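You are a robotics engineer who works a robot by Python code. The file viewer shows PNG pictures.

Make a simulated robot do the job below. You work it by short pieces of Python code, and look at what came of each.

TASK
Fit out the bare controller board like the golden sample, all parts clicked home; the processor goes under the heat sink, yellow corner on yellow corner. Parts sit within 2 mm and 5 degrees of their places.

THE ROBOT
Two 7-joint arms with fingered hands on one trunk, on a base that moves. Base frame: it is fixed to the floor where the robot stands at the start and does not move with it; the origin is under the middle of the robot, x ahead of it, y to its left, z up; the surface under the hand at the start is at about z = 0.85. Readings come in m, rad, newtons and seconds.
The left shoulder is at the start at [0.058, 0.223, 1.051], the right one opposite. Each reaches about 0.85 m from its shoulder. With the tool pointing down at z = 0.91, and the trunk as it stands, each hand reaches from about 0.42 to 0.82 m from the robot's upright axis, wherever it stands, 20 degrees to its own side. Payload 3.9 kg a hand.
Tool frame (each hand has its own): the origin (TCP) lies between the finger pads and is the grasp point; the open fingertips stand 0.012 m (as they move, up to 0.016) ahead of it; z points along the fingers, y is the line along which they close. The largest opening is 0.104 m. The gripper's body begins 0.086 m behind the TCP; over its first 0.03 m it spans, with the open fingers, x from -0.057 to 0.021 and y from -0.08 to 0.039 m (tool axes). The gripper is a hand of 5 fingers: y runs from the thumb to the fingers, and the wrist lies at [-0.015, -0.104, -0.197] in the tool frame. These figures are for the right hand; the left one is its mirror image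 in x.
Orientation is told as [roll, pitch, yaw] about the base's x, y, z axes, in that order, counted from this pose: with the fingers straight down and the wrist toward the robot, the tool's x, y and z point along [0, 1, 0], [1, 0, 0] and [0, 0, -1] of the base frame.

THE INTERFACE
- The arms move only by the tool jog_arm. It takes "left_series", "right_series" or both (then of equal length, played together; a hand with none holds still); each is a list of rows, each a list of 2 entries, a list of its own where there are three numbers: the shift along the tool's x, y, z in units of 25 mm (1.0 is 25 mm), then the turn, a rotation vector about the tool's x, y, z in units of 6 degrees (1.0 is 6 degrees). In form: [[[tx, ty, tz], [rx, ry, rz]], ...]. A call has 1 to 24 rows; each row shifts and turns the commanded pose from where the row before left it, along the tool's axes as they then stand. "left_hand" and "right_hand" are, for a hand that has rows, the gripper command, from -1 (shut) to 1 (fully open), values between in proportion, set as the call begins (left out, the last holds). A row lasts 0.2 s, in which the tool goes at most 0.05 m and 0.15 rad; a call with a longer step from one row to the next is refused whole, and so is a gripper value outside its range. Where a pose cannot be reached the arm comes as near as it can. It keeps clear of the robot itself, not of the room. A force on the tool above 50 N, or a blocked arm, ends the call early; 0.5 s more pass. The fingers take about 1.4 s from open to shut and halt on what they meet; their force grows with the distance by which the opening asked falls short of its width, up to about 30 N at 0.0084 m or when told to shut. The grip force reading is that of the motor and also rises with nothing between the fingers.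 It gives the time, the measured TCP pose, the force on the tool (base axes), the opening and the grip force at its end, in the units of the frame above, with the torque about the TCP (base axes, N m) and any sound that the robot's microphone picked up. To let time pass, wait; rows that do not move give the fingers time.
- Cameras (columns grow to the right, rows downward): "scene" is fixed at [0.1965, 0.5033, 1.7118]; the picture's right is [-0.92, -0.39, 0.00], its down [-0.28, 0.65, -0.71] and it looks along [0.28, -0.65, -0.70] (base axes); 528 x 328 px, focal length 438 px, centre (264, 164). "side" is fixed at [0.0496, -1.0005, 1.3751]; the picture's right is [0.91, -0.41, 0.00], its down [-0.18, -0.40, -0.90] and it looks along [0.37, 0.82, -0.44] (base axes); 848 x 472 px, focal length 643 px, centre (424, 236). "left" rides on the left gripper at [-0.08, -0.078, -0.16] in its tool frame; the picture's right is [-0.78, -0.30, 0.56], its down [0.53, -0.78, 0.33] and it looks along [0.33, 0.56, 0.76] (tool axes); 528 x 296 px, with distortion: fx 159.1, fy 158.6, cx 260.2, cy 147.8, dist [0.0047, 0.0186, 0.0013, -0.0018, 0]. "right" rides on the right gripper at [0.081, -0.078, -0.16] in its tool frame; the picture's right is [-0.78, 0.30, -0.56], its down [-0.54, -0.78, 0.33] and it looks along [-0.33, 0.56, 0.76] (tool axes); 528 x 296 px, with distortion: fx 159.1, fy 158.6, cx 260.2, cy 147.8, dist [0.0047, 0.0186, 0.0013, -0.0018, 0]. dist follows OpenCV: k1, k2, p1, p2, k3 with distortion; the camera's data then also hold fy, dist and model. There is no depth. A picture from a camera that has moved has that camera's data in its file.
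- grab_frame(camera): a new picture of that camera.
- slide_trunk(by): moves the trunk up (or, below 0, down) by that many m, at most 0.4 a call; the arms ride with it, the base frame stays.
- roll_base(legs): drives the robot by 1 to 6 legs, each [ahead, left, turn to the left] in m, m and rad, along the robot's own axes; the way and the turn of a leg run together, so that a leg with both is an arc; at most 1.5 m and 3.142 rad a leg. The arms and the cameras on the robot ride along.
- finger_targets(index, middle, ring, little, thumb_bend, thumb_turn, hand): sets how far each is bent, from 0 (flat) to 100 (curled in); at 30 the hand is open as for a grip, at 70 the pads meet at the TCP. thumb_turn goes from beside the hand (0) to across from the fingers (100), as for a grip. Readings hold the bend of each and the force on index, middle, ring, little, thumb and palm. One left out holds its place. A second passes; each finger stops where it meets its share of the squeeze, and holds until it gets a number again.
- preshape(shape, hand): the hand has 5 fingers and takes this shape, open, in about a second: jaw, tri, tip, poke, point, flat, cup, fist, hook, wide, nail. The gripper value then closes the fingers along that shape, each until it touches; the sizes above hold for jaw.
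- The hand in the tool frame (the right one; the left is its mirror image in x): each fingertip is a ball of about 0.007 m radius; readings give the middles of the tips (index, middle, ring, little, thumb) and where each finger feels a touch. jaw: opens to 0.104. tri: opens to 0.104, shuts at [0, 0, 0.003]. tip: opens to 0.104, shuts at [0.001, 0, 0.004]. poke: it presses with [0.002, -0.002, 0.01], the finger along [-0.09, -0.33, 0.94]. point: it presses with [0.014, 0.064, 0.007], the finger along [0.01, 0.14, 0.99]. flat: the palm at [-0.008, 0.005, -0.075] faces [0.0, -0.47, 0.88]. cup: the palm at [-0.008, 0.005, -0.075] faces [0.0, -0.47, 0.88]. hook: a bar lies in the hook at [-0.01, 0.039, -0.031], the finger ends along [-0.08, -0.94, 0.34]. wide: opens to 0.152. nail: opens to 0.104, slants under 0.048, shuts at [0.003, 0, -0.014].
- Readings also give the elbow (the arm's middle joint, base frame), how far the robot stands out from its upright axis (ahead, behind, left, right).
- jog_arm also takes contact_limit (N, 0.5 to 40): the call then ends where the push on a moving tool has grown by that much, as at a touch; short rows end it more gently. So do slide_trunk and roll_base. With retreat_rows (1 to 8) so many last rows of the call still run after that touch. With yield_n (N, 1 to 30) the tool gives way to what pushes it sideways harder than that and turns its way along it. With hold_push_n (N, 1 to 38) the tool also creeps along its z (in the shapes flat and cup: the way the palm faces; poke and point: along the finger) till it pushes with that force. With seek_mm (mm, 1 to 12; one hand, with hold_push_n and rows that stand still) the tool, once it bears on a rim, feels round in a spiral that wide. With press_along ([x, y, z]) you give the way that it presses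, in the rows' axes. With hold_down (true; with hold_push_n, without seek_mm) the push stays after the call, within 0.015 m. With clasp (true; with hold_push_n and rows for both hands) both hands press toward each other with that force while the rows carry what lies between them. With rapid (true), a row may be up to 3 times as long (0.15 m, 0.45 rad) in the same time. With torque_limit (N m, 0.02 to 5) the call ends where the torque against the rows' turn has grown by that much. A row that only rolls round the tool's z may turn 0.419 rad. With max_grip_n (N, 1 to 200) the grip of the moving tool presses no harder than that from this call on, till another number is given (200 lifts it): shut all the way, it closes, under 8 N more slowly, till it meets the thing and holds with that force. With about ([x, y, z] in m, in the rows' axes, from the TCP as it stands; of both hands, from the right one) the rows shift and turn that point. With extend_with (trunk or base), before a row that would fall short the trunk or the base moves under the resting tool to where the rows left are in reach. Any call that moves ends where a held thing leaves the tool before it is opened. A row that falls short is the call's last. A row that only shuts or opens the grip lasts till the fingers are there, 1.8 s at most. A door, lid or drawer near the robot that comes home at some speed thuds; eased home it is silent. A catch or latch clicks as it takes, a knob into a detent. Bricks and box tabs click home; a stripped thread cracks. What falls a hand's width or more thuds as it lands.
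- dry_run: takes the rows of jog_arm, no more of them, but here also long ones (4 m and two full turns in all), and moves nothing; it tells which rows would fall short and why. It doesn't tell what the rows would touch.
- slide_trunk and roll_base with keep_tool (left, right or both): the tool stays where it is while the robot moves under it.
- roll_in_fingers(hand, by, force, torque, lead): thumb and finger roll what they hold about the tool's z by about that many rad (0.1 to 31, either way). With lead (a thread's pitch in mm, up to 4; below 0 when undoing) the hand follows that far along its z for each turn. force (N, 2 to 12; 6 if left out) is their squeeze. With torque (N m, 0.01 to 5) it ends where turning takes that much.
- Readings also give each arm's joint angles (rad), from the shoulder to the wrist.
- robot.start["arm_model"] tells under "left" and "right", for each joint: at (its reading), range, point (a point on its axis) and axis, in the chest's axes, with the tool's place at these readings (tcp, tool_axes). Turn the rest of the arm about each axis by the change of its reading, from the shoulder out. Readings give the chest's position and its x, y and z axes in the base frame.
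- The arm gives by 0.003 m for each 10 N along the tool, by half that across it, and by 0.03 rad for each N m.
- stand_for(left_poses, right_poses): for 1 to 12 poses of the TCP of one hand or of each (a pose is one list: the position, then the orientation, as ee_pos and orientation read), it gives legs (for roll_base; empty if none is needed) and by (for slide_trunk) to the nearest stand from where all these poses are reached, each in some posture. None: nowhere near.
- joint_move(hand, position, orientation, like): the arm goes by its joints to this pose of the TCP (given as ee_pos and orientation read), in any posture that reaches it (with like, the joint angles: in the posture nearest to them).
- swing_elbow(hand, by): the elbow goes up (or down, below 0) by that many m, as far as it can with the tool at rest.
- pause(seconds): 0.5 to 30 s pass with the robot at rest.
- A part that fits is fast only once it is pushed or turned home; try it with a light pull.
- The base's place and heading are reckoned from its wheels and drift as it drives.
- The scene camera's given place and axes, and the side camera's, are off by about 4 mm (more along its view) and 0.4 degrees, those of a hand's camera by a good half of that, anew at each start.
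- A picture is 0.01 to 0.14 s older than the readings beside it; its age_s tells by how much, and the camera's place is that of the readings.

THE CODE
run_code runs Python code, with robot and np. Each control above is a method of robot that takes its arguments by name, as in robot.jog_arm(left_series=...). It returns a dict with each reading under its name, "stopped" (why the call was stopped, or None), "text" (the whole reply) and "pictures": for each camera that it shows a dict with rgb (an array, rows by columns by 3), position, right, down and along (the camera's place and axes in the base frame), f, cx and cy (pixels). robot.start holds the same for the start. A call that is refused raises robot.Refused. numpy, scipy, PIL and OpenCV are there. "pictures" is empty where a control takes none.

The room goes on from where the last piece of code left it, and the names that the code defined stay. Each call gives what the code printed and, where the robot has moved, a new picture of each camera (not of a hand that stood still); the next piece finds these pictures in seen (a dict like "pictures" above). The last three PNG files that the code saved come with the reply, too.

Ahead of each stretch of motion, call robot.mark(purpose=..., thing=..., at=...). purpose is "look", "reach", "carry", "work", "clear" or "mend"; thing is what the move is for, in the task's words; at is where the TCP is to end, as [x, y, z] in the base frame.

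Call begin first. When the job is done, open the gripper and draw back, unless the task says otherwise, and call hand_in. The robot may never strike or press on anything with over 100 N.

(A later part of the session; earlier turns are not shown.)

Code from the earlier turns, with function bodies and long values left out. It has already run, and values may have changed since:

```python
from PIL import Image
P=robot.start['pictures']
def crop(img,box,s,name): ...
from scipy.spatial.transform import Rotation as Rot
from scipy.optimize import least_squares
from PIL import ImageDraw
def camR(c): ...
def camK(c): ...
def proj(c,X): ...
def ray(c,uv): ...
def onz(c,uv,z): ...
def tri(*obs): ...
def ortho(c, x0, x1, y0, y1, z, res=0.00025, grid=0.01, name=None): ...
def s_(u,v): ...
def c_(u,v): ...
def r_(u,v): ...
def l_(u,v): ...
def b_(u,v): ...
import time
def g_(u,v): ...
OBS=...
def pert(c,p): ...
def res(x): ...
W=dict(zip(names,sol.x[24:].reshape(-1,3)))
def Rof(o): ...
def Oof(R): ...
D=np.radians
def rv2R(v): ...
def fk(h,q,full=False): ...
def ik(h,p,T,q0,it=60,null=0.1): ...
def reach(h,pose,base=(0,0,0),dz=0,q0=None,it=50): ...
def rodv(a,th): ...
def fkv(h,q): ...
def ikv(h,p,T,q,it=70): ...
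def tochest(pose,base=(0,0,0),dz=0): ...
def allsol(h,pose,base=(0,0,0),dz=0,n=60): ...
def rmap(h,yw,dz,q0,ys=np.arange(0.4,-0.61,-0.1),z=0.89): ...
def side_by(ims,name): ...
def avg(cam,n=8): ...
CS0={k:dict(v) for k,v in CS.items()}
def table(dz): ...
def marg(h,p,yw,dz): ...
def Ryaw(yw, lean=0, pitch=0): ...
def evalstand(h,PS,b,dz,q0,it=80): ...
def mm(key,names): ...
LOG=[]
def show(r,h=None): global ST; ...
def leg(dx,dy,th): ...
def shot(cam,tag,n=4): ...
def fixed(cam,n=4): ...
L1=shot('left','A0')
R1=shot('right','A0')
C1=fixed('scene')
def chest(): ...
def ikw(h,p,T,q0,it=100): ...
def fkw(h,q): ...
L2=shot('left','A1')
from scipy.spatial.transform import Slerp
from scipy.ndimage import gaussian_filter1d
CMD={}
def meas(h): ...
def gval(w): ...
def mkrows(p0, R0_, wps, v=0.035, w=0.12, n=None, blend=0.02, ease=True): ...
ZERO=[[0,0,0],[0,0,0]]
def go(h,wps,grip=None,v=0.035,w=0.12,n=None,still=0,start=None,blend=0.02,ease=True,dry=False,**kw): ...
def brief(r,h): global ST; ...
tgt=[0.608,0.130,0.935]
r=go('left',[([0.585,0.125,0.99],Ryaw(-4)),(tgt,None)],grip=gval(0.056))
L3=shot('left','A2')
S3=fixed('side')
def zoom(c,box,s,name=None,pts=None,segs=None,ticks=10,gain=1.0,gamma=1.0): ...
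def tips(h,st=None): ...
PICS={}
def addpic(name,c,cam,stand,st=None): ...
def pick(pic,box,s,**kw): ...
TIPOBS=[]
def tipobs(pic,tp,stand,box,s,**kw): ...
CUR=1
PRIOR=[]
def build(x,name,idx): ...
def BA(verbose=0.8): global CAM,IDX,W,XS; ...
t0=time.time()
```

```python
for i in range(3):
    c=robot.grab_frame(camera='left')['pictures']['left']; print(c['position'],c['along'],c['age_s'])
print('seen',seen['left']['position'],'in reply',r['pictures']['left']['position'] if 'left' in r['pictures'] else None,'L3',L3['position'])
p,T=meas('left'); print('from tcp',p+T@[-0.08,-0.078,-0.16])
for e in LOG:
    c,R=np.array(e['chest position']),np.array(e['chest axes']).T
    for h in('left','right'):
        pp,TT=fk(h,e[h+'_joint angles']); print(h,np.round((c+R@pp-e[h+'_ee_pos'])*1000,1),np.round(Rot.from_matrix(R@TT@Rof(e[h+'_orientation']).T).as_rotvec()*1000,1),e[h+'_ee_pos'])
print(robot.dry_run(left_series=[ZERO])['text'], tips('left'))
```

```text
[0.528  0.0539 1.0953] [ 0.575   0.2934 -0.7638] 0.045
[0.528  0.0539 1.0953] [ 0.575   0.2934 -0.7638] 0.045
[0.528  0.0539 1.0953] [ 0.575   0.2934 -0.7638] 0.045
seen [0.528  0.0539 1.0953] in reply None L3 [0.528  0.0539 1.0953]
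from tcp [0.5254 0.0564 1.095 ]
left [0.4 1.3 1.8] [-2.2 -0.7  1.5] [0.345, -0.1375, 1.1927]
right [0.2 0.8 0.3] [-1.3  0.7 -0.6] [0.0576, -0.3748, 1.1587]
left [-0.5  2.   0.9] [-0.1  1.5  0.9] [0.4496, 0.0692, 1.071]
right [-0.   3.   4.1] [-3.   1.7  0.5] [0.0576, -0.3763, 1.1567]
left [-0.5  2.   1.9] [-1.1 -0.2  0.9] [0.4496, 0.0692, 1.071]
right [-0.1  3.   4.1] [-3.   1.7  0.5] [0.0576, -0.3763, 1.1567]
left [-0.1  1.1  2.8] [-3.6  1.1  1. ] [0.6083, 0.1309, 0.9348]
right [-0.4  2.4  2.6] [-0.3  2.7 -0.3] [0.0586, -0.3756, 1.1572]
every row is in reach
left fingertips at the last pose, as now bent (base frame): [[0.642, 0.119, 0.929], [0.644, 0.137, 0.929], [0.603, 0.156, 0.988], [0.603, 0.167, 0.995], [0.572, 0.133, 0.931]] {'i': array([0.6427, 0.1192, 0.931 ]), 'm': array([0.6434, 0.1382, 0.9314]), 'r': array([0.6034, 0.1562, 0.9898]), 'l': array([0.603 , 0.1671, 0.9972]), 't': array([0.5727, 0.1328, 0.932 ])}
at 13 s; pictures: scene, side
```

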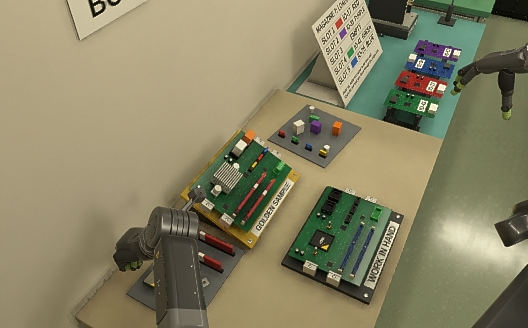

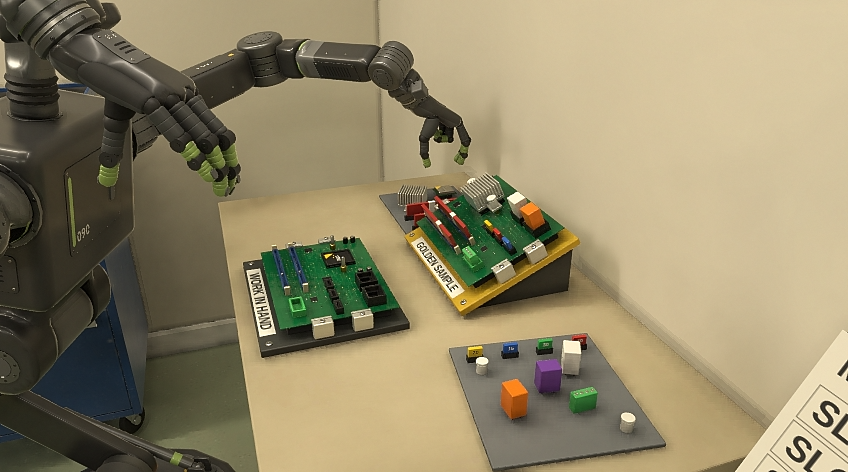

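```python
MOUNT={}
for h,sx in(('left',-1),('right',1)):
    Rs=[camR(c)@Rof(c['ori']) for c in PICS.values() if c['cam']==h]
    MOUNT[h]=(np.array([-0.080 if h=='left' else 0.081,-0.078,-0.16]),Rot.from_matrix(np.array(Rs)).mean().as_matrix())
# commanded pose of the left hand, replayed from the joint move
_p0,_R0=np.array([0.4496,0.0692,1.071]),Rof([0.003,-0.002,-0.087]); _pc,_Rc=np.array([0.45,0.07,1.07]),Ryaw(-5)
CMD['left']=(_pc+_Rc@_R0.T@(np.array([0.608,0.130,0.935])-_p0),_Rc@_R0.T@Ryaw(-4)); print(CMD['left'][0],Oof(CMD['left'][1]))
PICS['L2']['cmd']=(_pc,_Rc); PICS['L3']['cmd']=CMD['left']
def toolpose(c):
    Rs=[Rof(c['ori']),camR(c).T@MOUNT[c['cam']][1]]; T=Rot.from_matrix(np.array(Rs)).mean().as_matrix()
    return c['tcp'].copy(),T
def toolfit(x,name,idx):
    c=PICS[name]
    if 'tp' not in c: c['tp']=toolpose(c)
    p,T=c['tp']
    if name in idx:
        n=x[idx[name]:idx[name]+6]; p=p+n[:3]; T=rv2R(n[3:])@T
    if c['stand']!=CUR:
        o=x[idx['st%d'%c['stand']]:][:3]; Q=rv2R([0,0,o[2]]); p=Q@p+[o[0],o[1],0]; T=Q@T
    return p,T
def handcam(c,p,T,m):
    mp,mR=MOUNT[c['cam']]; d=dict(c); d['position']=p+T@(mp+m[:3]); R=mR@rv2R(m[3:]).T@T.T
    d['right'],d['down'],d['along']=R; d['tool']=(p,T); return d
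def build(x,name,idx):
    c=PICS[name]; cam=c['cam']; m=x[idx[cam]:idx[cam]+6]
    if cam in('side','scene'):
        d=dict(c); d['position']=c['position']+m[:3]; d['right'],d['down'],d['along']=camR(c)@rv2R(m[3:]).T; return d
    return handcam(c,*toolfit(x,name,idx),m)
TIPOBS=[]
def tipobs(pic,handpic,st,h,box,s,**kw):
    for n,(u,v) in kw.items(): TIPOBS.append((pic,handpic,np.array(st[h+'_fingertips']['imrlt'.index(n)]),(box[0]+u/s,box[1]+v/s)))
tipobs('L3','L3',ST,'left',(220,100),6,i=(245,297),m=(186,338),t=(333,618))
tipobs('side','L3',ST,'left',(390,120),12,t=(447,528),i=(850,500),m=(806,467))
def BA(verbose=0.8,iters=12):
    global W,CAM,XS,IDX,SD
    idx={};n=0;sg=[]
    for cam,s in(('side',[0.004]*3+[0.007]*3),('scene',[0.004]*3+[0.007]*3),('left',[0.0025]*3+[0.005]*3),('right',[0.0025]*3+[0.005]*3)):
        idx[cam]=n;n+=6;sg+=s
    for s in sorted({c['stand'] for c in PICS.values() if c['stand'] not in(None,CUR)}): idx['st%d'%s]=n;n+=3;sg+=[0.015,0.015,0.03]
    used={p for o in OBS.values() for p in o}|{t[1] for t in TIPOBS}
    for k,c in PICS.items():
        if c['cam'] in('left','right') and k in used and k not in idx: idx[k]=n;n+=6;sg+=[0.0007]*3+[0.0012]*3
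    sg=np.array(sg); names=[k for k in OBS if len(OBS[k])>=2]; ni={k:i for i,k in enumerate(names)}
    x=np.zeros(n)
    for k in idx:
        if k in IDX: l=3 if k.startswith('st') else 6; x[idx[k]:idx[k]+l]=XS[IDX[k]:IDX[k]+l]
    cs={p:build(x,p,idx) for p in PICS}
    X=np.array([tri(*[(cs[p],uv) for p,uv in OBS[k].items()])[0] for k in names])
    byp={p:(np.array([ni[k] for k in names if p in OBS[k]],int),np.array([OBS[k][p] for k in names if p in OBS[k]])) for p in used}
    byp={p:v for p,v in byp.items() if len(v[0])}
    owner=np.concatenate([np.repeat(ii,2) for ii,uv in byp.values()])
    def tipr(x,cs):
        r=[]
        for p,hp,t,uv in TIPOBS:
            a,T=cs[hp]['tool']; r.append(proj(cs[p],a+T@t)-uv)
        return np.array(r)
    def rob(cs,X): return np.concatenate([((proj(cs[p],X[ii])-uv)/0.3).ravel() for p,(ii,uv) in byp.items()])
    def rpr(X): return np.concatenate([np.zeros(0)]+[np.atleast_1d(f(dict(zip(names,X)))) for f in PRIOR])
    def rall(x,X):
        cs={p:build(x,p,idx) for p in used}; return np.r_[rob(cs,X),tipr(x,cs).ravel()/0.7,x/sg,rpr(X)]
    for it in range(iters):
        r0=rall(x,X); J=np.zeros((len(r0),n+X.size)); no=len(owner)
        for j in range(n):
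            d=np.zeros(n); d[j]=1e-6; J[:,j]=(rall(x+d,X)-r0)/1e-6
        cs={p:build(x,p,idx) for p in used}
        for a in range(3):
            Xd=X.copy(); Xd[:,a]+=1e-6; J[np.arange(no),n+owner*3+a]=(rob(cs,Xd)-r0[:no])/1e-6
        npr=len(rpr(X))
        if npr:
            for j in range(X.size):
                Xd=X.copy(); Xd.ravel()[j]+=1e-6; J[-npr:,n+j]=(rpr(Xd)-r0[-npr:])/1e-6
        w=np.ones(len(r0)); w[:no]=1/(1+(r0[:no]/2)**2) if it>1 else 1
        H=J.T@(J*w[:,None]); dx=-np.linalg.solve(H,J.T@(w*r0)); x=x+dx[:n]; X=X+dx[n:].reshape(-1,3)
        if it>3 and np.abs(dx).max()<3e-5: break
    XS,IDX=x,idx; W=dict(zip(names,X)); CAM={p:build(XS,p,idx) for p in PICS}
    sd=np.sqrt(np.diag(np.linalg.inv(H))); SD=dict(zip(names,sd[n:].reshape(-1,3)))
    for k in idx:
        l=3 if k.startswith('st') else 6
        print(k,np.round(XS[idx[k]:idx[k]+l]*1000,1),*(['+-',np.round(sd[idx[k]:idx[k]+l]*1000,1)] if k in('side','scene','left','right') or l==3 else []))
    for k in names:
        for p,uv in OBS[k].items():
            e=proj(CAM[p],W[k])-uv
            if np.abs(e).max()>verbose: print('  off',k,p,np.round(e,1))
    print('tips',np.round(tipr(x,CAM),1).tolist()); print('rms px',np.sqrt(np.mean(r0[:no]**2))*0.3)
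IDX={}; t0=time.time(); BA(); print(time.time()-t0)
for k in W:
    if k.startswith(('cpu','hs','ram','tl','stud','pcb')): print(k,W[k],np.round(SD[k]*1000,1))
```

```text
[0.6081 0.1304 0.9335] [-0.003   0.0021 -0.0701]
side [-7.   1.7 -0.1  2.6  1.7 -6. ] +- [2.2 2.3 1.5 1.9 2.2 1.9]
scene [ -0.    2.7   5.6  -7.6   0.1 -10.3] +- [2.3 1.8 1.7 1.8 2.2 2. ]
left [ 0.2 -1.8  1.   0.6  3.2 -4.3] +- [0.6 0.6 0.5 1.5 1.6 2.1]
right [ 0.8  0.8  0.  -2.9 -2.5 -0.3] +- [1.9 1.8 2.5 3.6 3.6 5. ]
st0 [-2.8  0.3 -8.1] +- [1.  1.3 2. ]
L1 [ 0.8 -1.1  0.5 -1.1 -0.7  0.1]
L2 [-0.1  0.7 -0.5  0.4  0.3  0.9]
L3 [-0.5  0.2  0.6  0.1 -0.1 -0.7]
  off baseNL scene [1.3 0.1]
  off pcbFL scene [ 0.5 -0.9]
  off pcbFR scene [ 1.  -0.1]
  off pcbNR L1 [-0.   1.3]
  off clampR1 scene [-0.3 -0.8]
  off clampR2 scene [-0.1 -1.5]
  off orange L1 [-1.5  0.2]
  off cpu L3 [-1.   0.8]
  off gFL L2 [-0.2  0.8]
  off gpcbNL right [-0.2  0.9]
  off hsFL side [ 1.6 -0.6]
  off hsNR side [-0.9  0. ]
  off hsNL side [-1.1 -0.3]
tips [[1.3, -0.3], [0.2, 0.4], [-0.7, 0.6], [0.3, 0.3], [0.1, 0.3], [-0.1, 0.1]]
rms px 0.2921214713530729
1.9374620914459229
pcbFL [ 0.3606 -0.0371  0.8841] [0.8 0.8 1. ]
pcbFR [ 0.3391 -0.2743  0.883 ] [1.1 1.  1.1]
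pcbNR [ 0.1702 -0.2559  0.8833] [1.  1.1 1.1]
pcbNL [ 0.1939 -0.0202  0.883 ] [0.9 1.1 1.2]
studR [ 0.2979 -0.1411  0.9092] [0.9 0.8 1. ]
cpu [0.6082 0.1275 0.875 ] [1.  0.9 1.1]
ram1lab [0.5383 0.0424 0.8915] [0.8 0.8 0.9]
ram2lab [ 0.5634 -0.0099  0.8918] [0.9 0.8 1. ]
ram1far [0.6199 0.0333 0.889 ] [1.  0.8 1.1]
ram1near [0.4882 0.0486 0.8893] [0.8 0.7 0.9]
ram2far [ 0.6138 -0.0161  0.8898] [1.2 1.  1.9]
ram2near [ 0.4822 -0.0017  0.8903] [0.9 0.8 1. ]
tlFL [0.6539 0.1755 0.857 ] [1.  1.  1.1]
hsEarR [0.51   0.0884 0.8631] [0.8 0.8 1.1]
tlFR [ 0.6298 -0.0423  0.8562] [1.5 1.2 2.4]
cpuFL [0.6262 0.1415 0.8755] [1.1 1.  1.4]
cpuFR [0.6237 0.1089 0.8731] [1.1 0.9 1.5]
cpuNR [0.5898 0.1114 0.8756] [0.9 0.9 1.1]
cpuNL [0.5938 0.1454 0.8754] [1.  0.9 1.4]
hsEarL [0.5563 0.1559 0.8614] [0.9 0.9 1.3]
hsFL [0.5694 0.1285 0.8884] [0.9 0.9 1.1]
hsFR [0.5393 0.0853 0.8891] [0.8 0.8 1.1]
hsNR [0.4971 0.1155 0.8876] [0.8 0.8 1. ]
hsNL [0.5265 0.1587 0.8868] [0.8 0.9 1.1]
tlNR [ 0.4611 -0.0224  0.8617] [1.1 1.  2. ]
studL [ 0.3062 -0.06    0.9089] [0.8 0.8 1. ]
at 13 s; pictures: none, as the robot has not moved
```

```python
def boxsegs(c,size,yaw,R=None,col=(255,0,255,150),top=False):
    R=rv2R([0,0,D(yaw)]) if R is None else R; h=np.array(size)/2; c=np.array(c)
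    V=lambda a,b,d:c+R@(h*[a,b,d]); sq=[(-1,-1),(1,-1),(1,1),(-1,1)]; o=[]
    for i in range(4):
        a,b=sq[i],sq[(i+1)%4]; o.append((V(*a,1),V(*b,1),col))
        if not top: o+= [(V(*a,-1),V(*b,-1),col),(V(*a,1),V(*a,-1),col)]
    return o
cl=CAM['L3']
sg=boxsegs([0.6084,0.1268,0.8730],[0.033,0.033,0.004],-5.5)+boxsegs([0.6084,0.1268,0.8695],[0.038,0.038,0.003],-5.5,col=(0,255,255,150))
ims=[zoom(cl,(266,158,314,206),14,segs=sg,gamma=0.6),zoom(cl,(266,158,314,206),14,gamma=0.6)]
side_by(ims,'a.png')
side_by([zoom(CAM['side'],(425,178,465,205),18,segs=sg,gamma=0.6),zoom(CAM['side'],(425,178,465,205),18,gamma=0.6)],'b.png')
cc={**CAM['scene'],'rgb':C1['rgb']}
side_by([zoom(cc,(137,262,173,298),18,segs=sg,gamma=0.6),zoom(cc,(137,262,173,298),18,gamma=0.6)],'c.png')
```

```text
at 13 s; pictures: a.png, b.png, c.png
```

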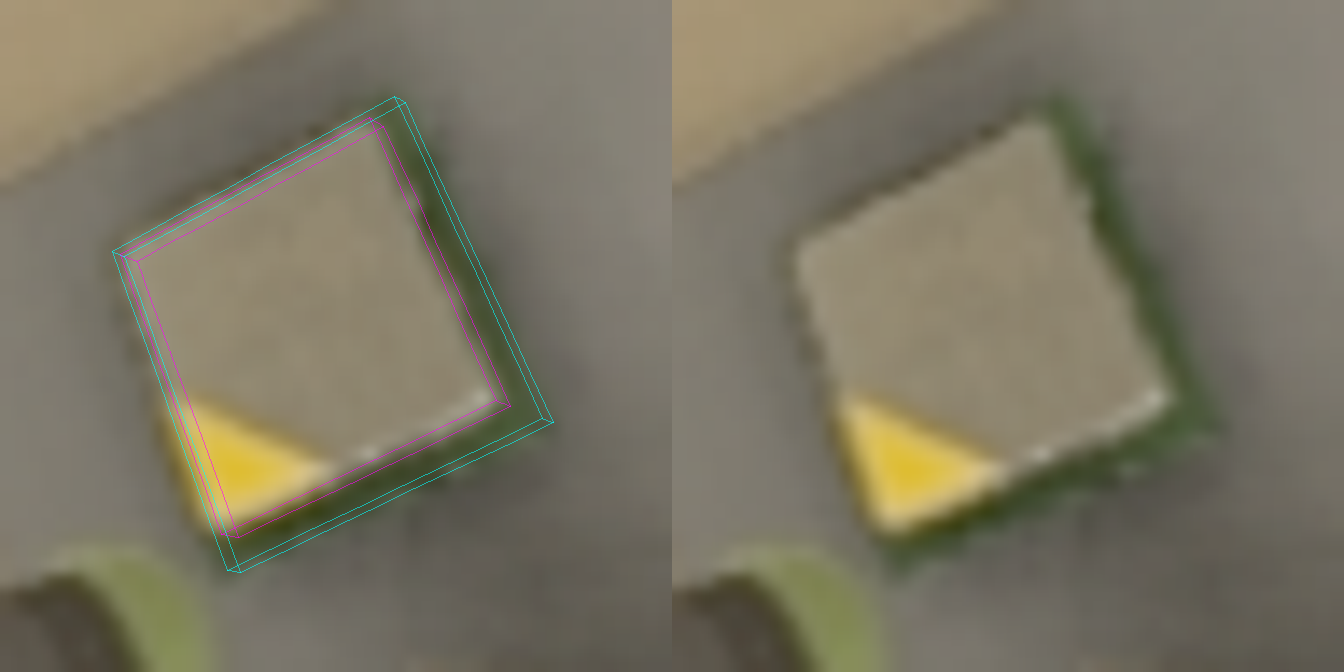

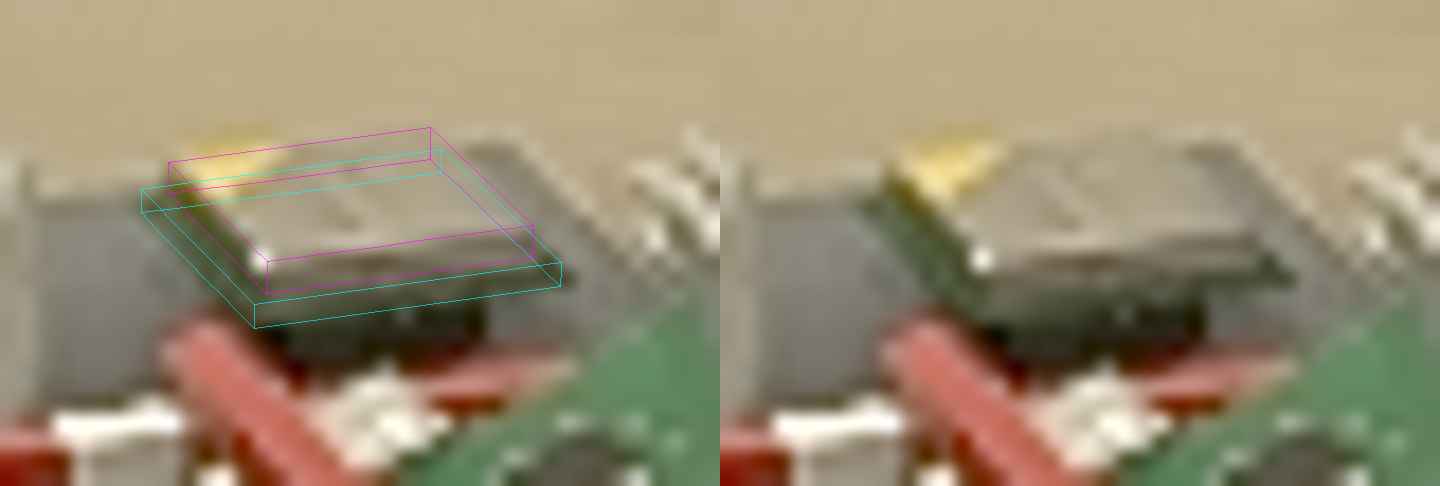

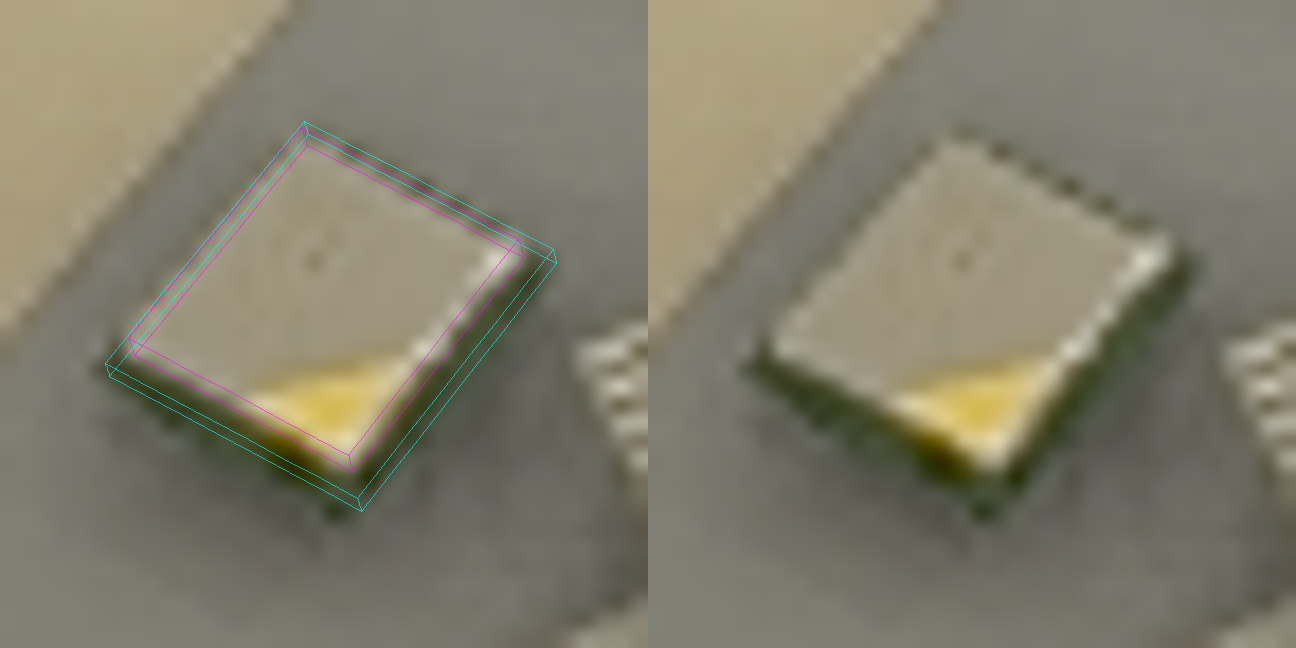

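```python
import re,ast
def drytips(h,rows):
    t=robot.dry_run(**{h+'_series':rows})['text']
    m=re.search(h+r' fingertips at the last pose[^\[]*(\[\[.*?\]\])',t); return np.array(ast.literal_eval(m.group(1)))
def cmdpose(h):
    def tp(sh,rv): return drytips(h,[[(np.array(sh)/0.025).tolist(),(np.array(rv)/6).tolist()]]).mean(0)
    ax=[(tp(e*0.5,[0,0,0])-tp(-e*0.5,[0,0,0])) for e in np.eye(3)]
    U,_,V=np.linalg.svd(np.array(ax).T); R=U@V
    p=np.mean([tp([0,0,0],rv) for rv in([0,0,0],[180,0,0],[0,180,0],[0,0,180])],0)
    return p,R
t0=time.time(); p,R=cmdpose('left'); print(p,Oof(R),time.time()-t0); print(CMD['left'][0],Oof(CMD['left'][1]),ST['left_ee_pos'],ST['left_orientation'],CAM['L3']['tool'][0])
```

```text
[0.6082 0.1305 0.9334] [-0.0028  0.0019 -0.0701] 6.087674856185913
[0.6081 0.1304 0.9335] [-0.003   0.0021 -0.0701] [0.6083, 0.1309, 0.9348] [0.001, 0.003, -0.07] [0.6078 0.1311 0.9354]
at 13 s; pictures: scene, side
```

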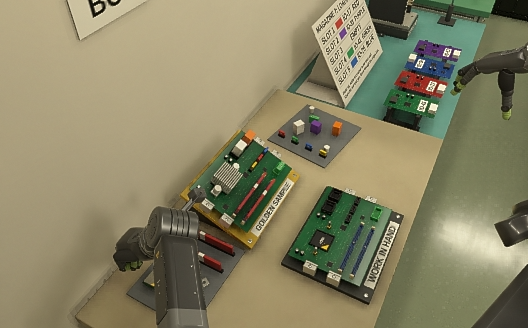

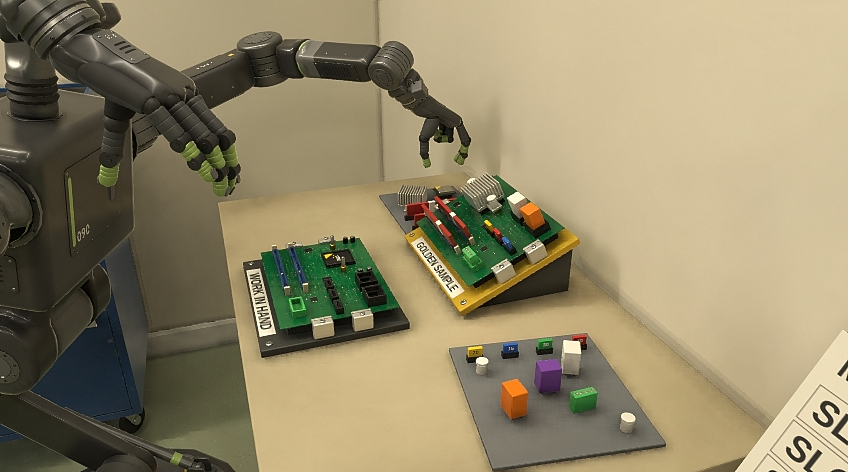

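```python
_go=go
def go(h,wps,**kw):
    r=_go(h,wps,start=CMD.get(h),**kw)
    if r is not None and (r['stopped'] or any(k in kw for k in('hold_push_n','yield_n'))):
        CMD[h]=cmdpose(h); print('  cmd now',CMD[h][0],np.round(np.degrees(Oof(CMD[h][1])),2))
    return r
def hshot(name,h,stand=None):
    c=shot(h,name); addpic(name,c,h,CUR,ST); PICS[name]['cmd']=CMD.get(h); PICS[name]['tipsT']=np.array(ST[h+'_fingertips'])
    PICS[name]['side']=avg('side',4)['rgb']; PICS[name]['scene']=avg('scene',4)['rgb']
    CAM[name]=build(XS,name,IDX); return CAM[name]
def fx(cam,name): return {**CAM[cam],'rgb':PICS[name][cam]}
def tipw(name):
    p,T=CAM[name]['tool']; return {n:p+T@t for n,t in zip('imrlt',PICS[name]['tipsT'])}
robot.mark(purpose='reach',thing='processor',at=[0.6097,0.1348,0.8745])
r=go('left',[([0.6097,0.1348,0.888],Ryaw(-4))],grip=gval(0.0465),v=0.02)
c=hshot('L4','left')
CPU0=np.array([0.6088,0.1278,0.875])
def cpusegs(top,R): return boxsegs(top-R@[0,0,0.00225],[0.034,0.034,0.0045],0,R=R)+boxsegs(top-R@[0,0,0.0055],[0.04,0.04,0.002],0,R=R,col=(0,255,255,150))
sg=cpusegs(CPU0,rv2R([0,0,D(-4)]))
zoom(c,(225,130,345,240),10,'a.png',segs=sg,pts={**tipw('L4'),'hsFL':W['hsFL']},gamma=0.7)
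zoom(fx('side','L4'),(405,160,475,210),18,'b.png',segs=sg,pts=tipw('L4'),gamma=0.7)
```

```text
stopped: None | t: 14.0 | ee_pos: [0.6088, 0.1349, 0.8869] | orientation: [0.003, 0.003, -0.07] | contact_force: [-0.7, 0.1, 0.1] | moment: [0.02, 0.01, 0.0] | gripper_width: 0.046 | gripper_force: 0.1 | bend: [52.0, 52.0, 95.0, 96.0, 51.0, 100.0] | finger forces: [0.1, 0.0, 0.1, 0.1, 0.1, 0.0] | fingertips: [[-0.0089, 0.0306, 0.0035], [0.0091, 0.0297, 0.0044], [0.0247, -0.007, -0.0565], [0.036, -0.009, -0.0617], [0.0, -0.0309, 0.004]] | joint angles: [2.035, 0.949, -1.897, 1.461, 1.208, -1.129, 1.033] | left joints allow a turn about the tool's z of: [1.745, -1.745]
  miss mm [-0.9  0.1 -1.1] deg [ 0.18  0.16 -0.01] rows 5
at 14 s; pictures: scene, left, side, a.png, b.png
```

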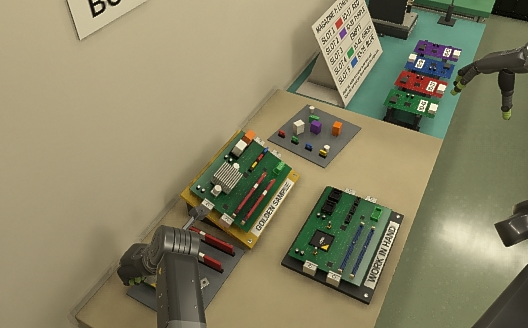

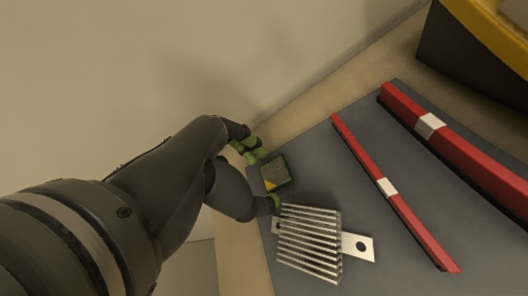

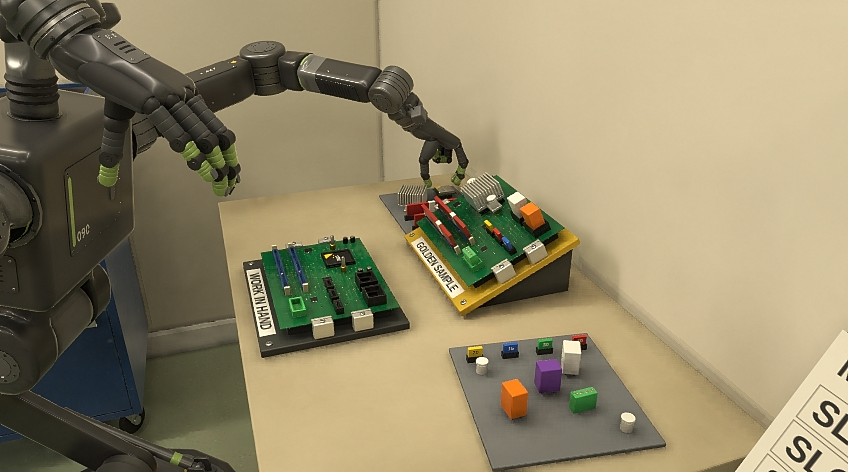

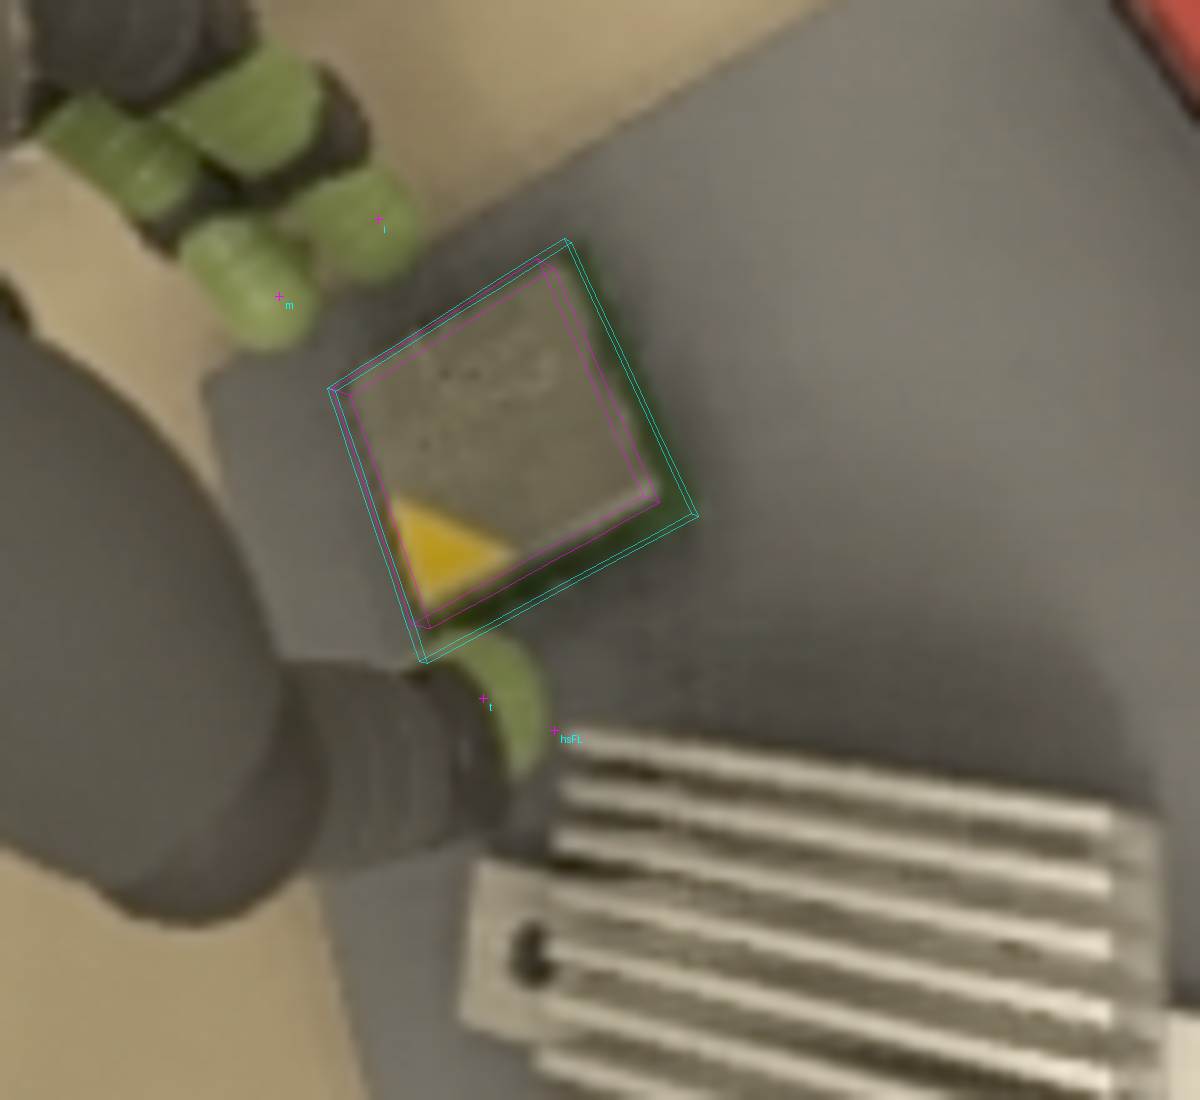

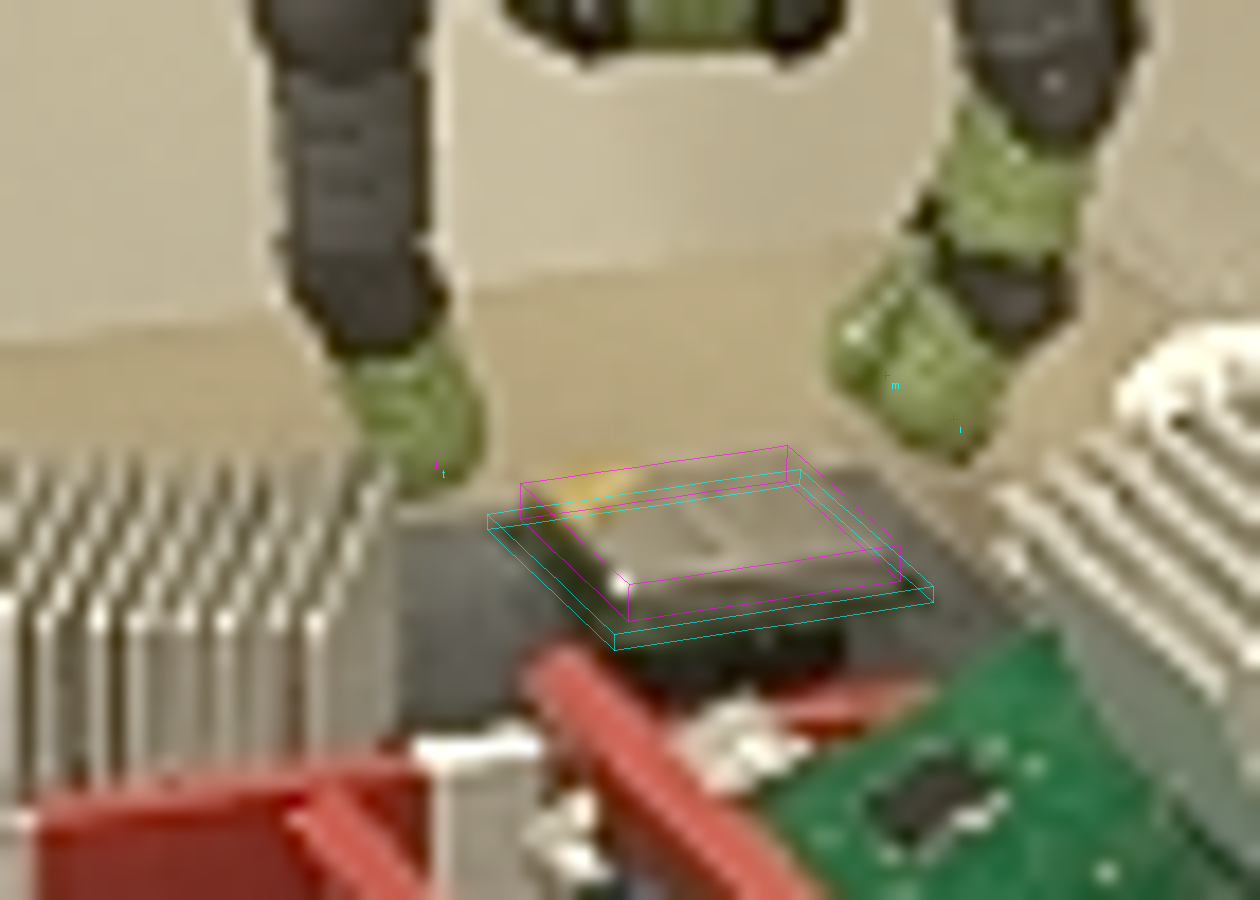

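```python
def toolpose(c):
    Rs=[Rof(c['ori']),camR(c).T@MOUNT[c['cam']][1]]; T=Rot.from_matrix(np.array(Rs)).mean().as_matrix()
    p=c['tcp'].copy()
    if c.get('cmd') is not None and np.linalg.norm(c['cmd'][0]-p)<0.003: p=0.45*p+0.55*c['cmd'][0]
    return p,T
for c in PICS.values(): c.pop('tp',None)
pick('L4',(225,130),10,cpuFL=(338,388),cpuFR=(549,262),cpuNR=(659,489),cpuNL=(424,612),hsFL=(567,729),hsFR=(1110,807),hsEarL=(533,955),tlFL=(199,380))
tipobs('L4','L4',ST,'left',(225,130),10,i=(370,228),m=(268,300),t=(482,697))
tipobs('side','L4',ST,'left',(405,160),18,t=(425,440),i=(950,400),m=(885,355))
for k,p in(('hsFL','side'),('hsNR','side'),('hsNL','side'),('cpu','L3'),('clampR2','scene'),('orange','L1')): OBS[k].pop(p)
BA()
cc_=np.mean([W['cpu'+k] for k in('FL','FR','NR','NL')],0); print(cc_,[W['cpu'+k] for k in('FL','FR','NR','NL')],CAM['L4']['tool'][0],CMD['left'][0],W['hsFL'])
print(PICS['L4']['position']-Rof(PICS['L4']['ori'])@MOUNT['left'][0])
```

```text
side [-8.8  2.4  2.   0.4  2.3 -8. ] +- [2.1 2.2 1.4 1.8 2.2 1.9]
scene [ -0.3   2.9   5.6  -7.9  -0.5 -11.4] +- [2.2 1.6 1.7 1.8 2.1 1.9]
left [-0.2 -2.1  0.5  1.   2.5 -2.8] +- [0.5 0.5 0.5 1.5 1.5 2. ]
right [ 0.3  0.3  0.  -3.1 -2.9 -0.2] +- [1.8 1.8 2.5 3.6 3.6 5. ]
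st0 [-2.4  1.1 -9.4] +- [0.9 1.2 1.9]
L1 [ 0.9 -1.2  0.3 -1.3 -0.9  0.2]
L2 [-0.   0.3 -0.5  0.2  0.3  0.9]
L3 [-0.1  0.3  0.6  0.1 -0.1 -0.5]
L4 [-0.6  0.4  0.2  0.1  0.2 -0.4]
  off baseNL scene [1.2 0.1]
  off pcbFL scene [ 0.5 -0.8]
  off pcbFR scene [ 1.  -0.2]
  off pcbNR L1 [-0.   1.4]
  off clampR1 scene [-0.3 -0.9]
  off gFL L2 [-0.3  0.8]
  off gpcbNL right [-0.2  0.9]
  off cpuFL L3 [-1.1  0.2]
tips [[1.0, -0.1], [-0.1, 0.6], [-1.1, 0.6], [0.3, 0.1], [-0.0, 0.1], [-0.3, -0.2], [0.5, -0.7], [0.9, -0.2], [-0.1, 0.1], [0.2, 0.4], [-0.2, 0.1], [-0.4, 0.1]]
rms px 0.25730285595867586
[0.6083 0.1262 0.8752] [array([0.6256, 0.1415, 0.8773]), array([0.6236, 0.1085, 0.8741]), array([0.5902, 0.1104, 0.8747]), array([0.5939, 0.1444, 0.8746])] [0.6087 0.1353 0.8877] [0.6097 0.1348 0.888 ] [0.569  0.1275 0.8889]
[0.6102 0.1336 0.8879]
at 14 s; pictures: none, as the robot has not moved
```

```python
r=go('left',[([0.6096,0.1338,0.8745],None)],v=0.006,contact_limit=4)
if not r['stopped']:
    r=robot.jog_arm(left_series=[ZERO],left_hand=-1,max_grip_n=7); brief(r,'left')
c=hshot('L5','left')
sg=cpusegs(cc_,rv2R([0,0,D(-4.5)]))
zoom(c,(225,130,345,240),10,'a.png',segs=sg,pts={**tipw('L5'),'hsFL':W['hsFL']},gamma=0.7)
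zoom(fx('side','L5'),(405,160,475,210),18,'b.png',segs=sg,pts=tipw('L5'),gamma=0.7)
```

```text
stopped: None | t: 15.5 | ee_pos: [0.6097, 0.1336, 0.8745] | orientation: [0.003, 0.003, -0.07] | contact_force: [1.0, 0.5, -0.1] | moment: [0.02, 0.01, -0.02] | gripper_width: 0.046 | gripper_force: 0.2 | bend: [52.0, 52.0, 95.0, 96.0, 51.0, 100.0] | finger forces: [0.1, 0.1, 0.0, 0.1, 0.0, 0.0] | fingertips: [[-0.0089, 0.0306, 0.0035], [0.0091, 0.0297, 0.0044], [0.0247, -0.007, -0.0565], [0.036, -0.009, -0.0617], [0.0, -0.0309, 0.004]] | joint angles: [2.033, 0.946, -1.927, 1.468, 1.201, -1.101, 1.056] | left joints allow a turn about the tool's z of: [1.745, -1.745]
  miss mm [ 0.1 -0.2  0. ] deg [ 0.18  0.16 -0.01] rows 5
stopped: None | t: 16.9 | ee_pos: [0.6099, 0.133, 0.876] | orientation: [0.001, 0.001, -0.07] | contact_force: [0.9, 0.4, 3.5] | mean force: [0.6, -0.08, 1.22] | moment: [-0.03, -0.05, 0.01] | gripper_width: 0.0326 | gripper_force: 5.1 | bend: [58.0, 59.0, 98.0, 99.0, 57.0, 100.0] | finger forces: [2.1, 2.5, 0.0, 0.1, 3.5, 0.0] | fingertips: [[-0.0088, 0.0226, 0.0046], [0.0079, 0.0219, 0.0029], [0.0243, -0.0068, -0.0601], [0.0357, -0.0084, -0.0662], [-0.0004, -0.0235, 0.0031]] | touch: [[-0.0089, 0.0194, 0.0075], [0.007, 0.0188, 0.0079], -, -, [-0.0008, -0.0197, 0.0047]] | joint angles: [2.035, 0.946, -1.927, 1.468, 1.201, -1.101, 1.056] | left joints allow a turn about the tool's z of: [1.745, -1.745]
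at 17 s; pictures: scene, left, side, a.png, b.png
```

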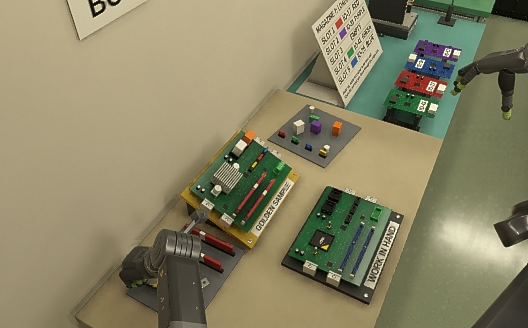

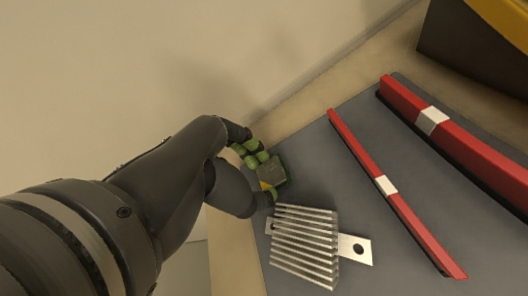

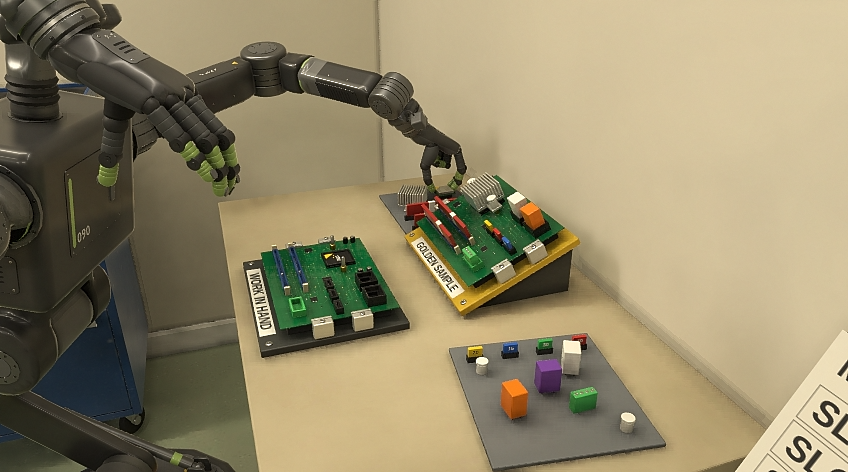

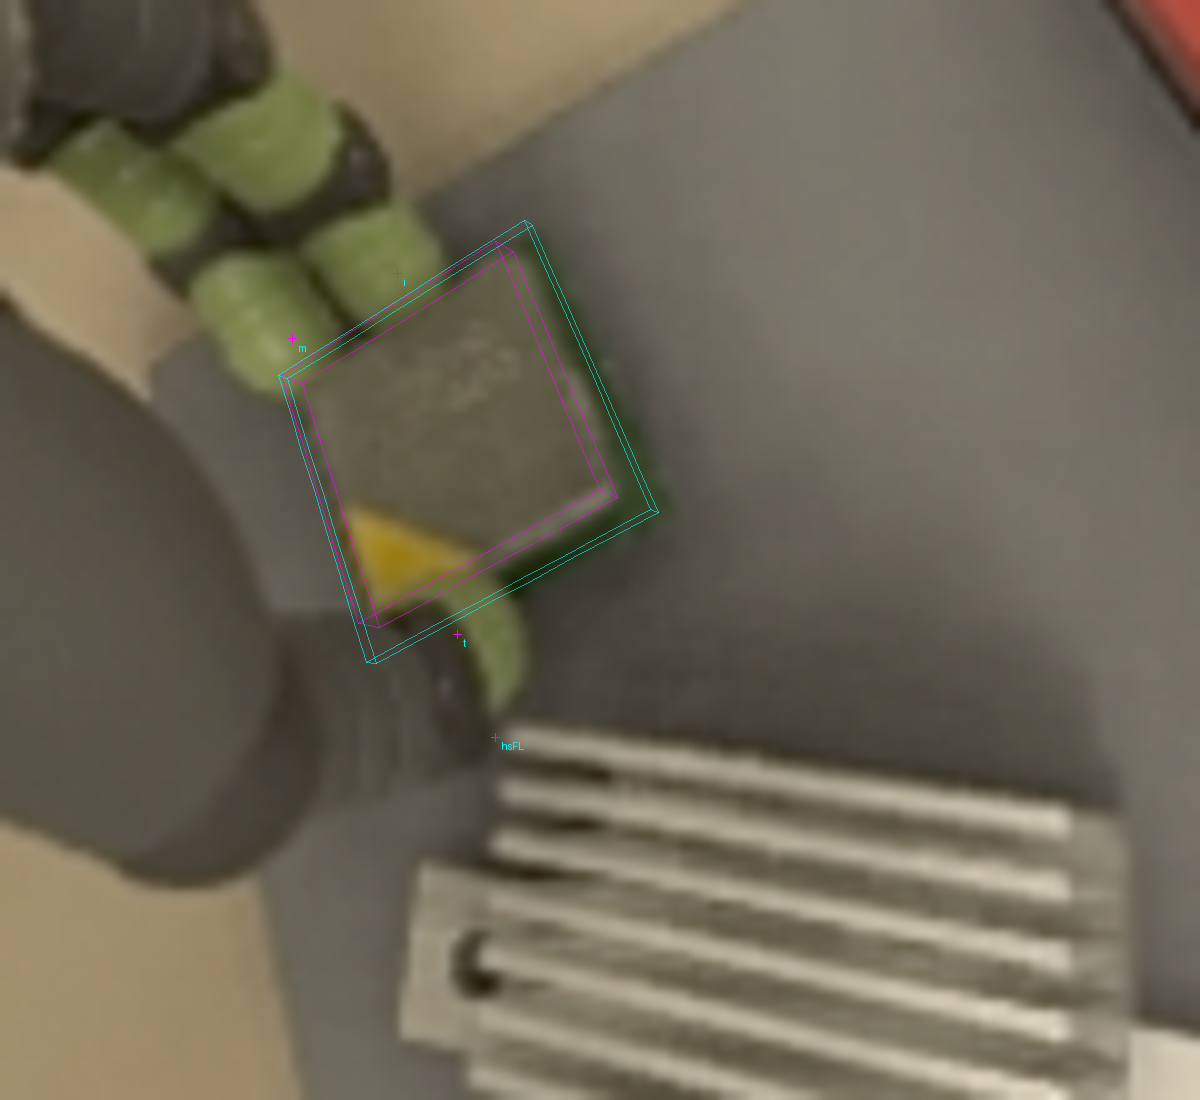

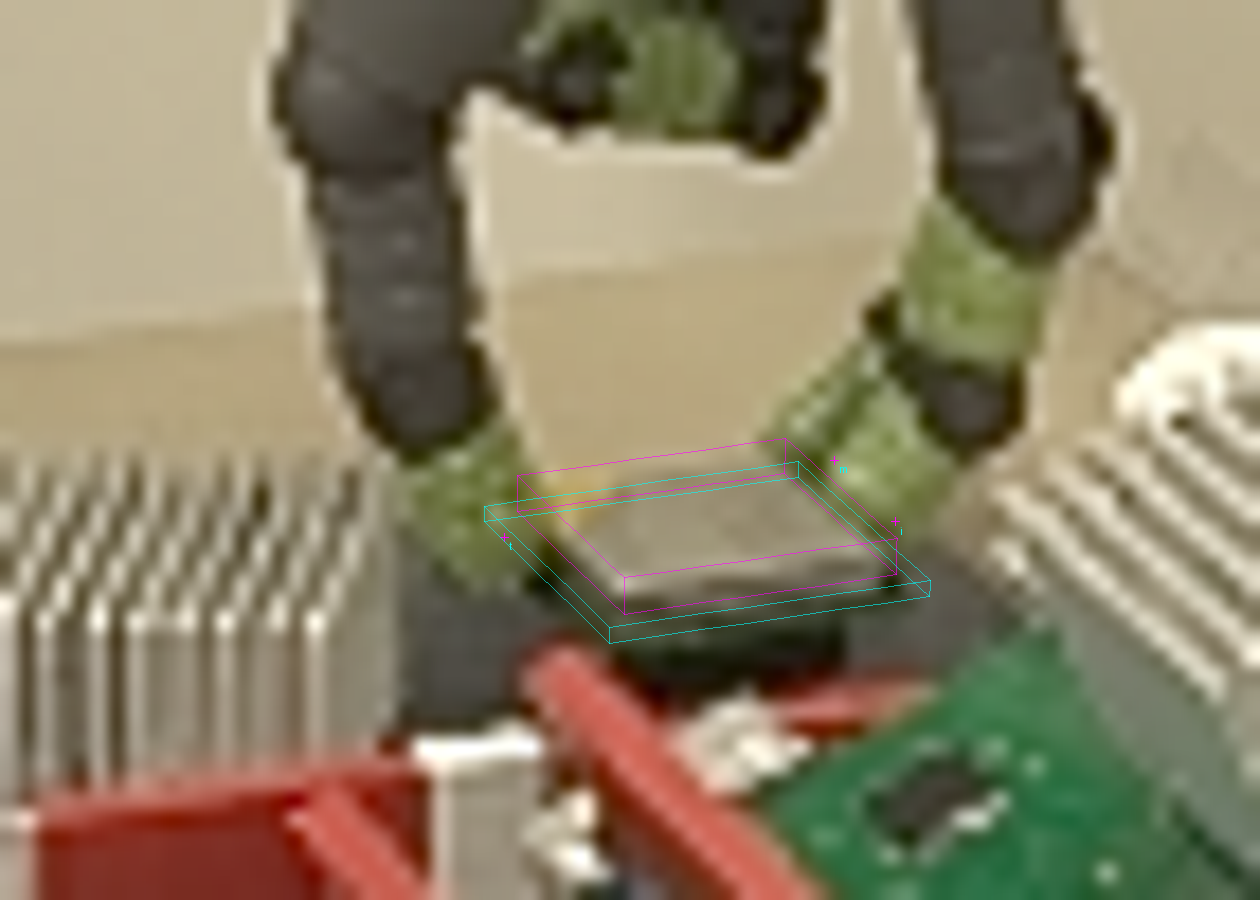

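```python
robot.mark(purpose='carry',thing='processor',at=[0.301,-0.094,0.893])
r=go('left',[([0.6096,0.1338,0.8825],None)],v=0.003,still=2)
c=hshot('L6','left')
sg=cpusegs(cc_+[0,0,0.008],rv2R([0,0,D(-4.5)]))
side_by([zoom(CAM['L5'],(240,140,310,210),10,gamma=0.6),zoom(c,(240,140,310,210),10,gamma=0.6)],'a.png')
zoom(fx('side','L6'),(405,160,475,210),18,'b.png',gamma=0.7)
```

```text
stopped: None | t: 18.4 | ee_pos: [0.61, 0.1339, 0.8827] | orientation: [0.001, 0.003, -0.07] | contact_force: [0.5, 0.0, -1.1] | mean force: [-0.17, 0.11, -0.04] | moment: [-0.02, 0.02, 0.05] | gripper_width: 0.0286 | gripper_force: 7.1 | bend: [59.0, 59.0, 100.0, 100.0, 58.0, 100.0] | finger forces: [3.1, 2.9, 0.0, 0.0, 6.0, 0.1] | fingertips: [[-0.0094, 0.0209, 0.0039], [0.0082, 0.0212, 0.004], [0.0244, -0.0058, -0.0647], [0.0367, -0.0056, -0.0698], [0.0005, -0.0235, 0.0032]] | touch: [[-0.0091, 0.016, 0.0056], [0.0059, 0.0192, 0.0099], -, -, [0.0004, -0.0186, 0.0039]] | joint angles: [2.044, 0.944, -1.918, 1.461, 1.211, -1.114, 1.042] | left joints allow a turn about the tool's z of: [1.745, -1.745]
  miss mm [0.4 0.1 0.2] deg [ 0.07  0.17 -0.01] rows 7
at 18 s; pictures: scene, left, side, a.png, b.png
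```

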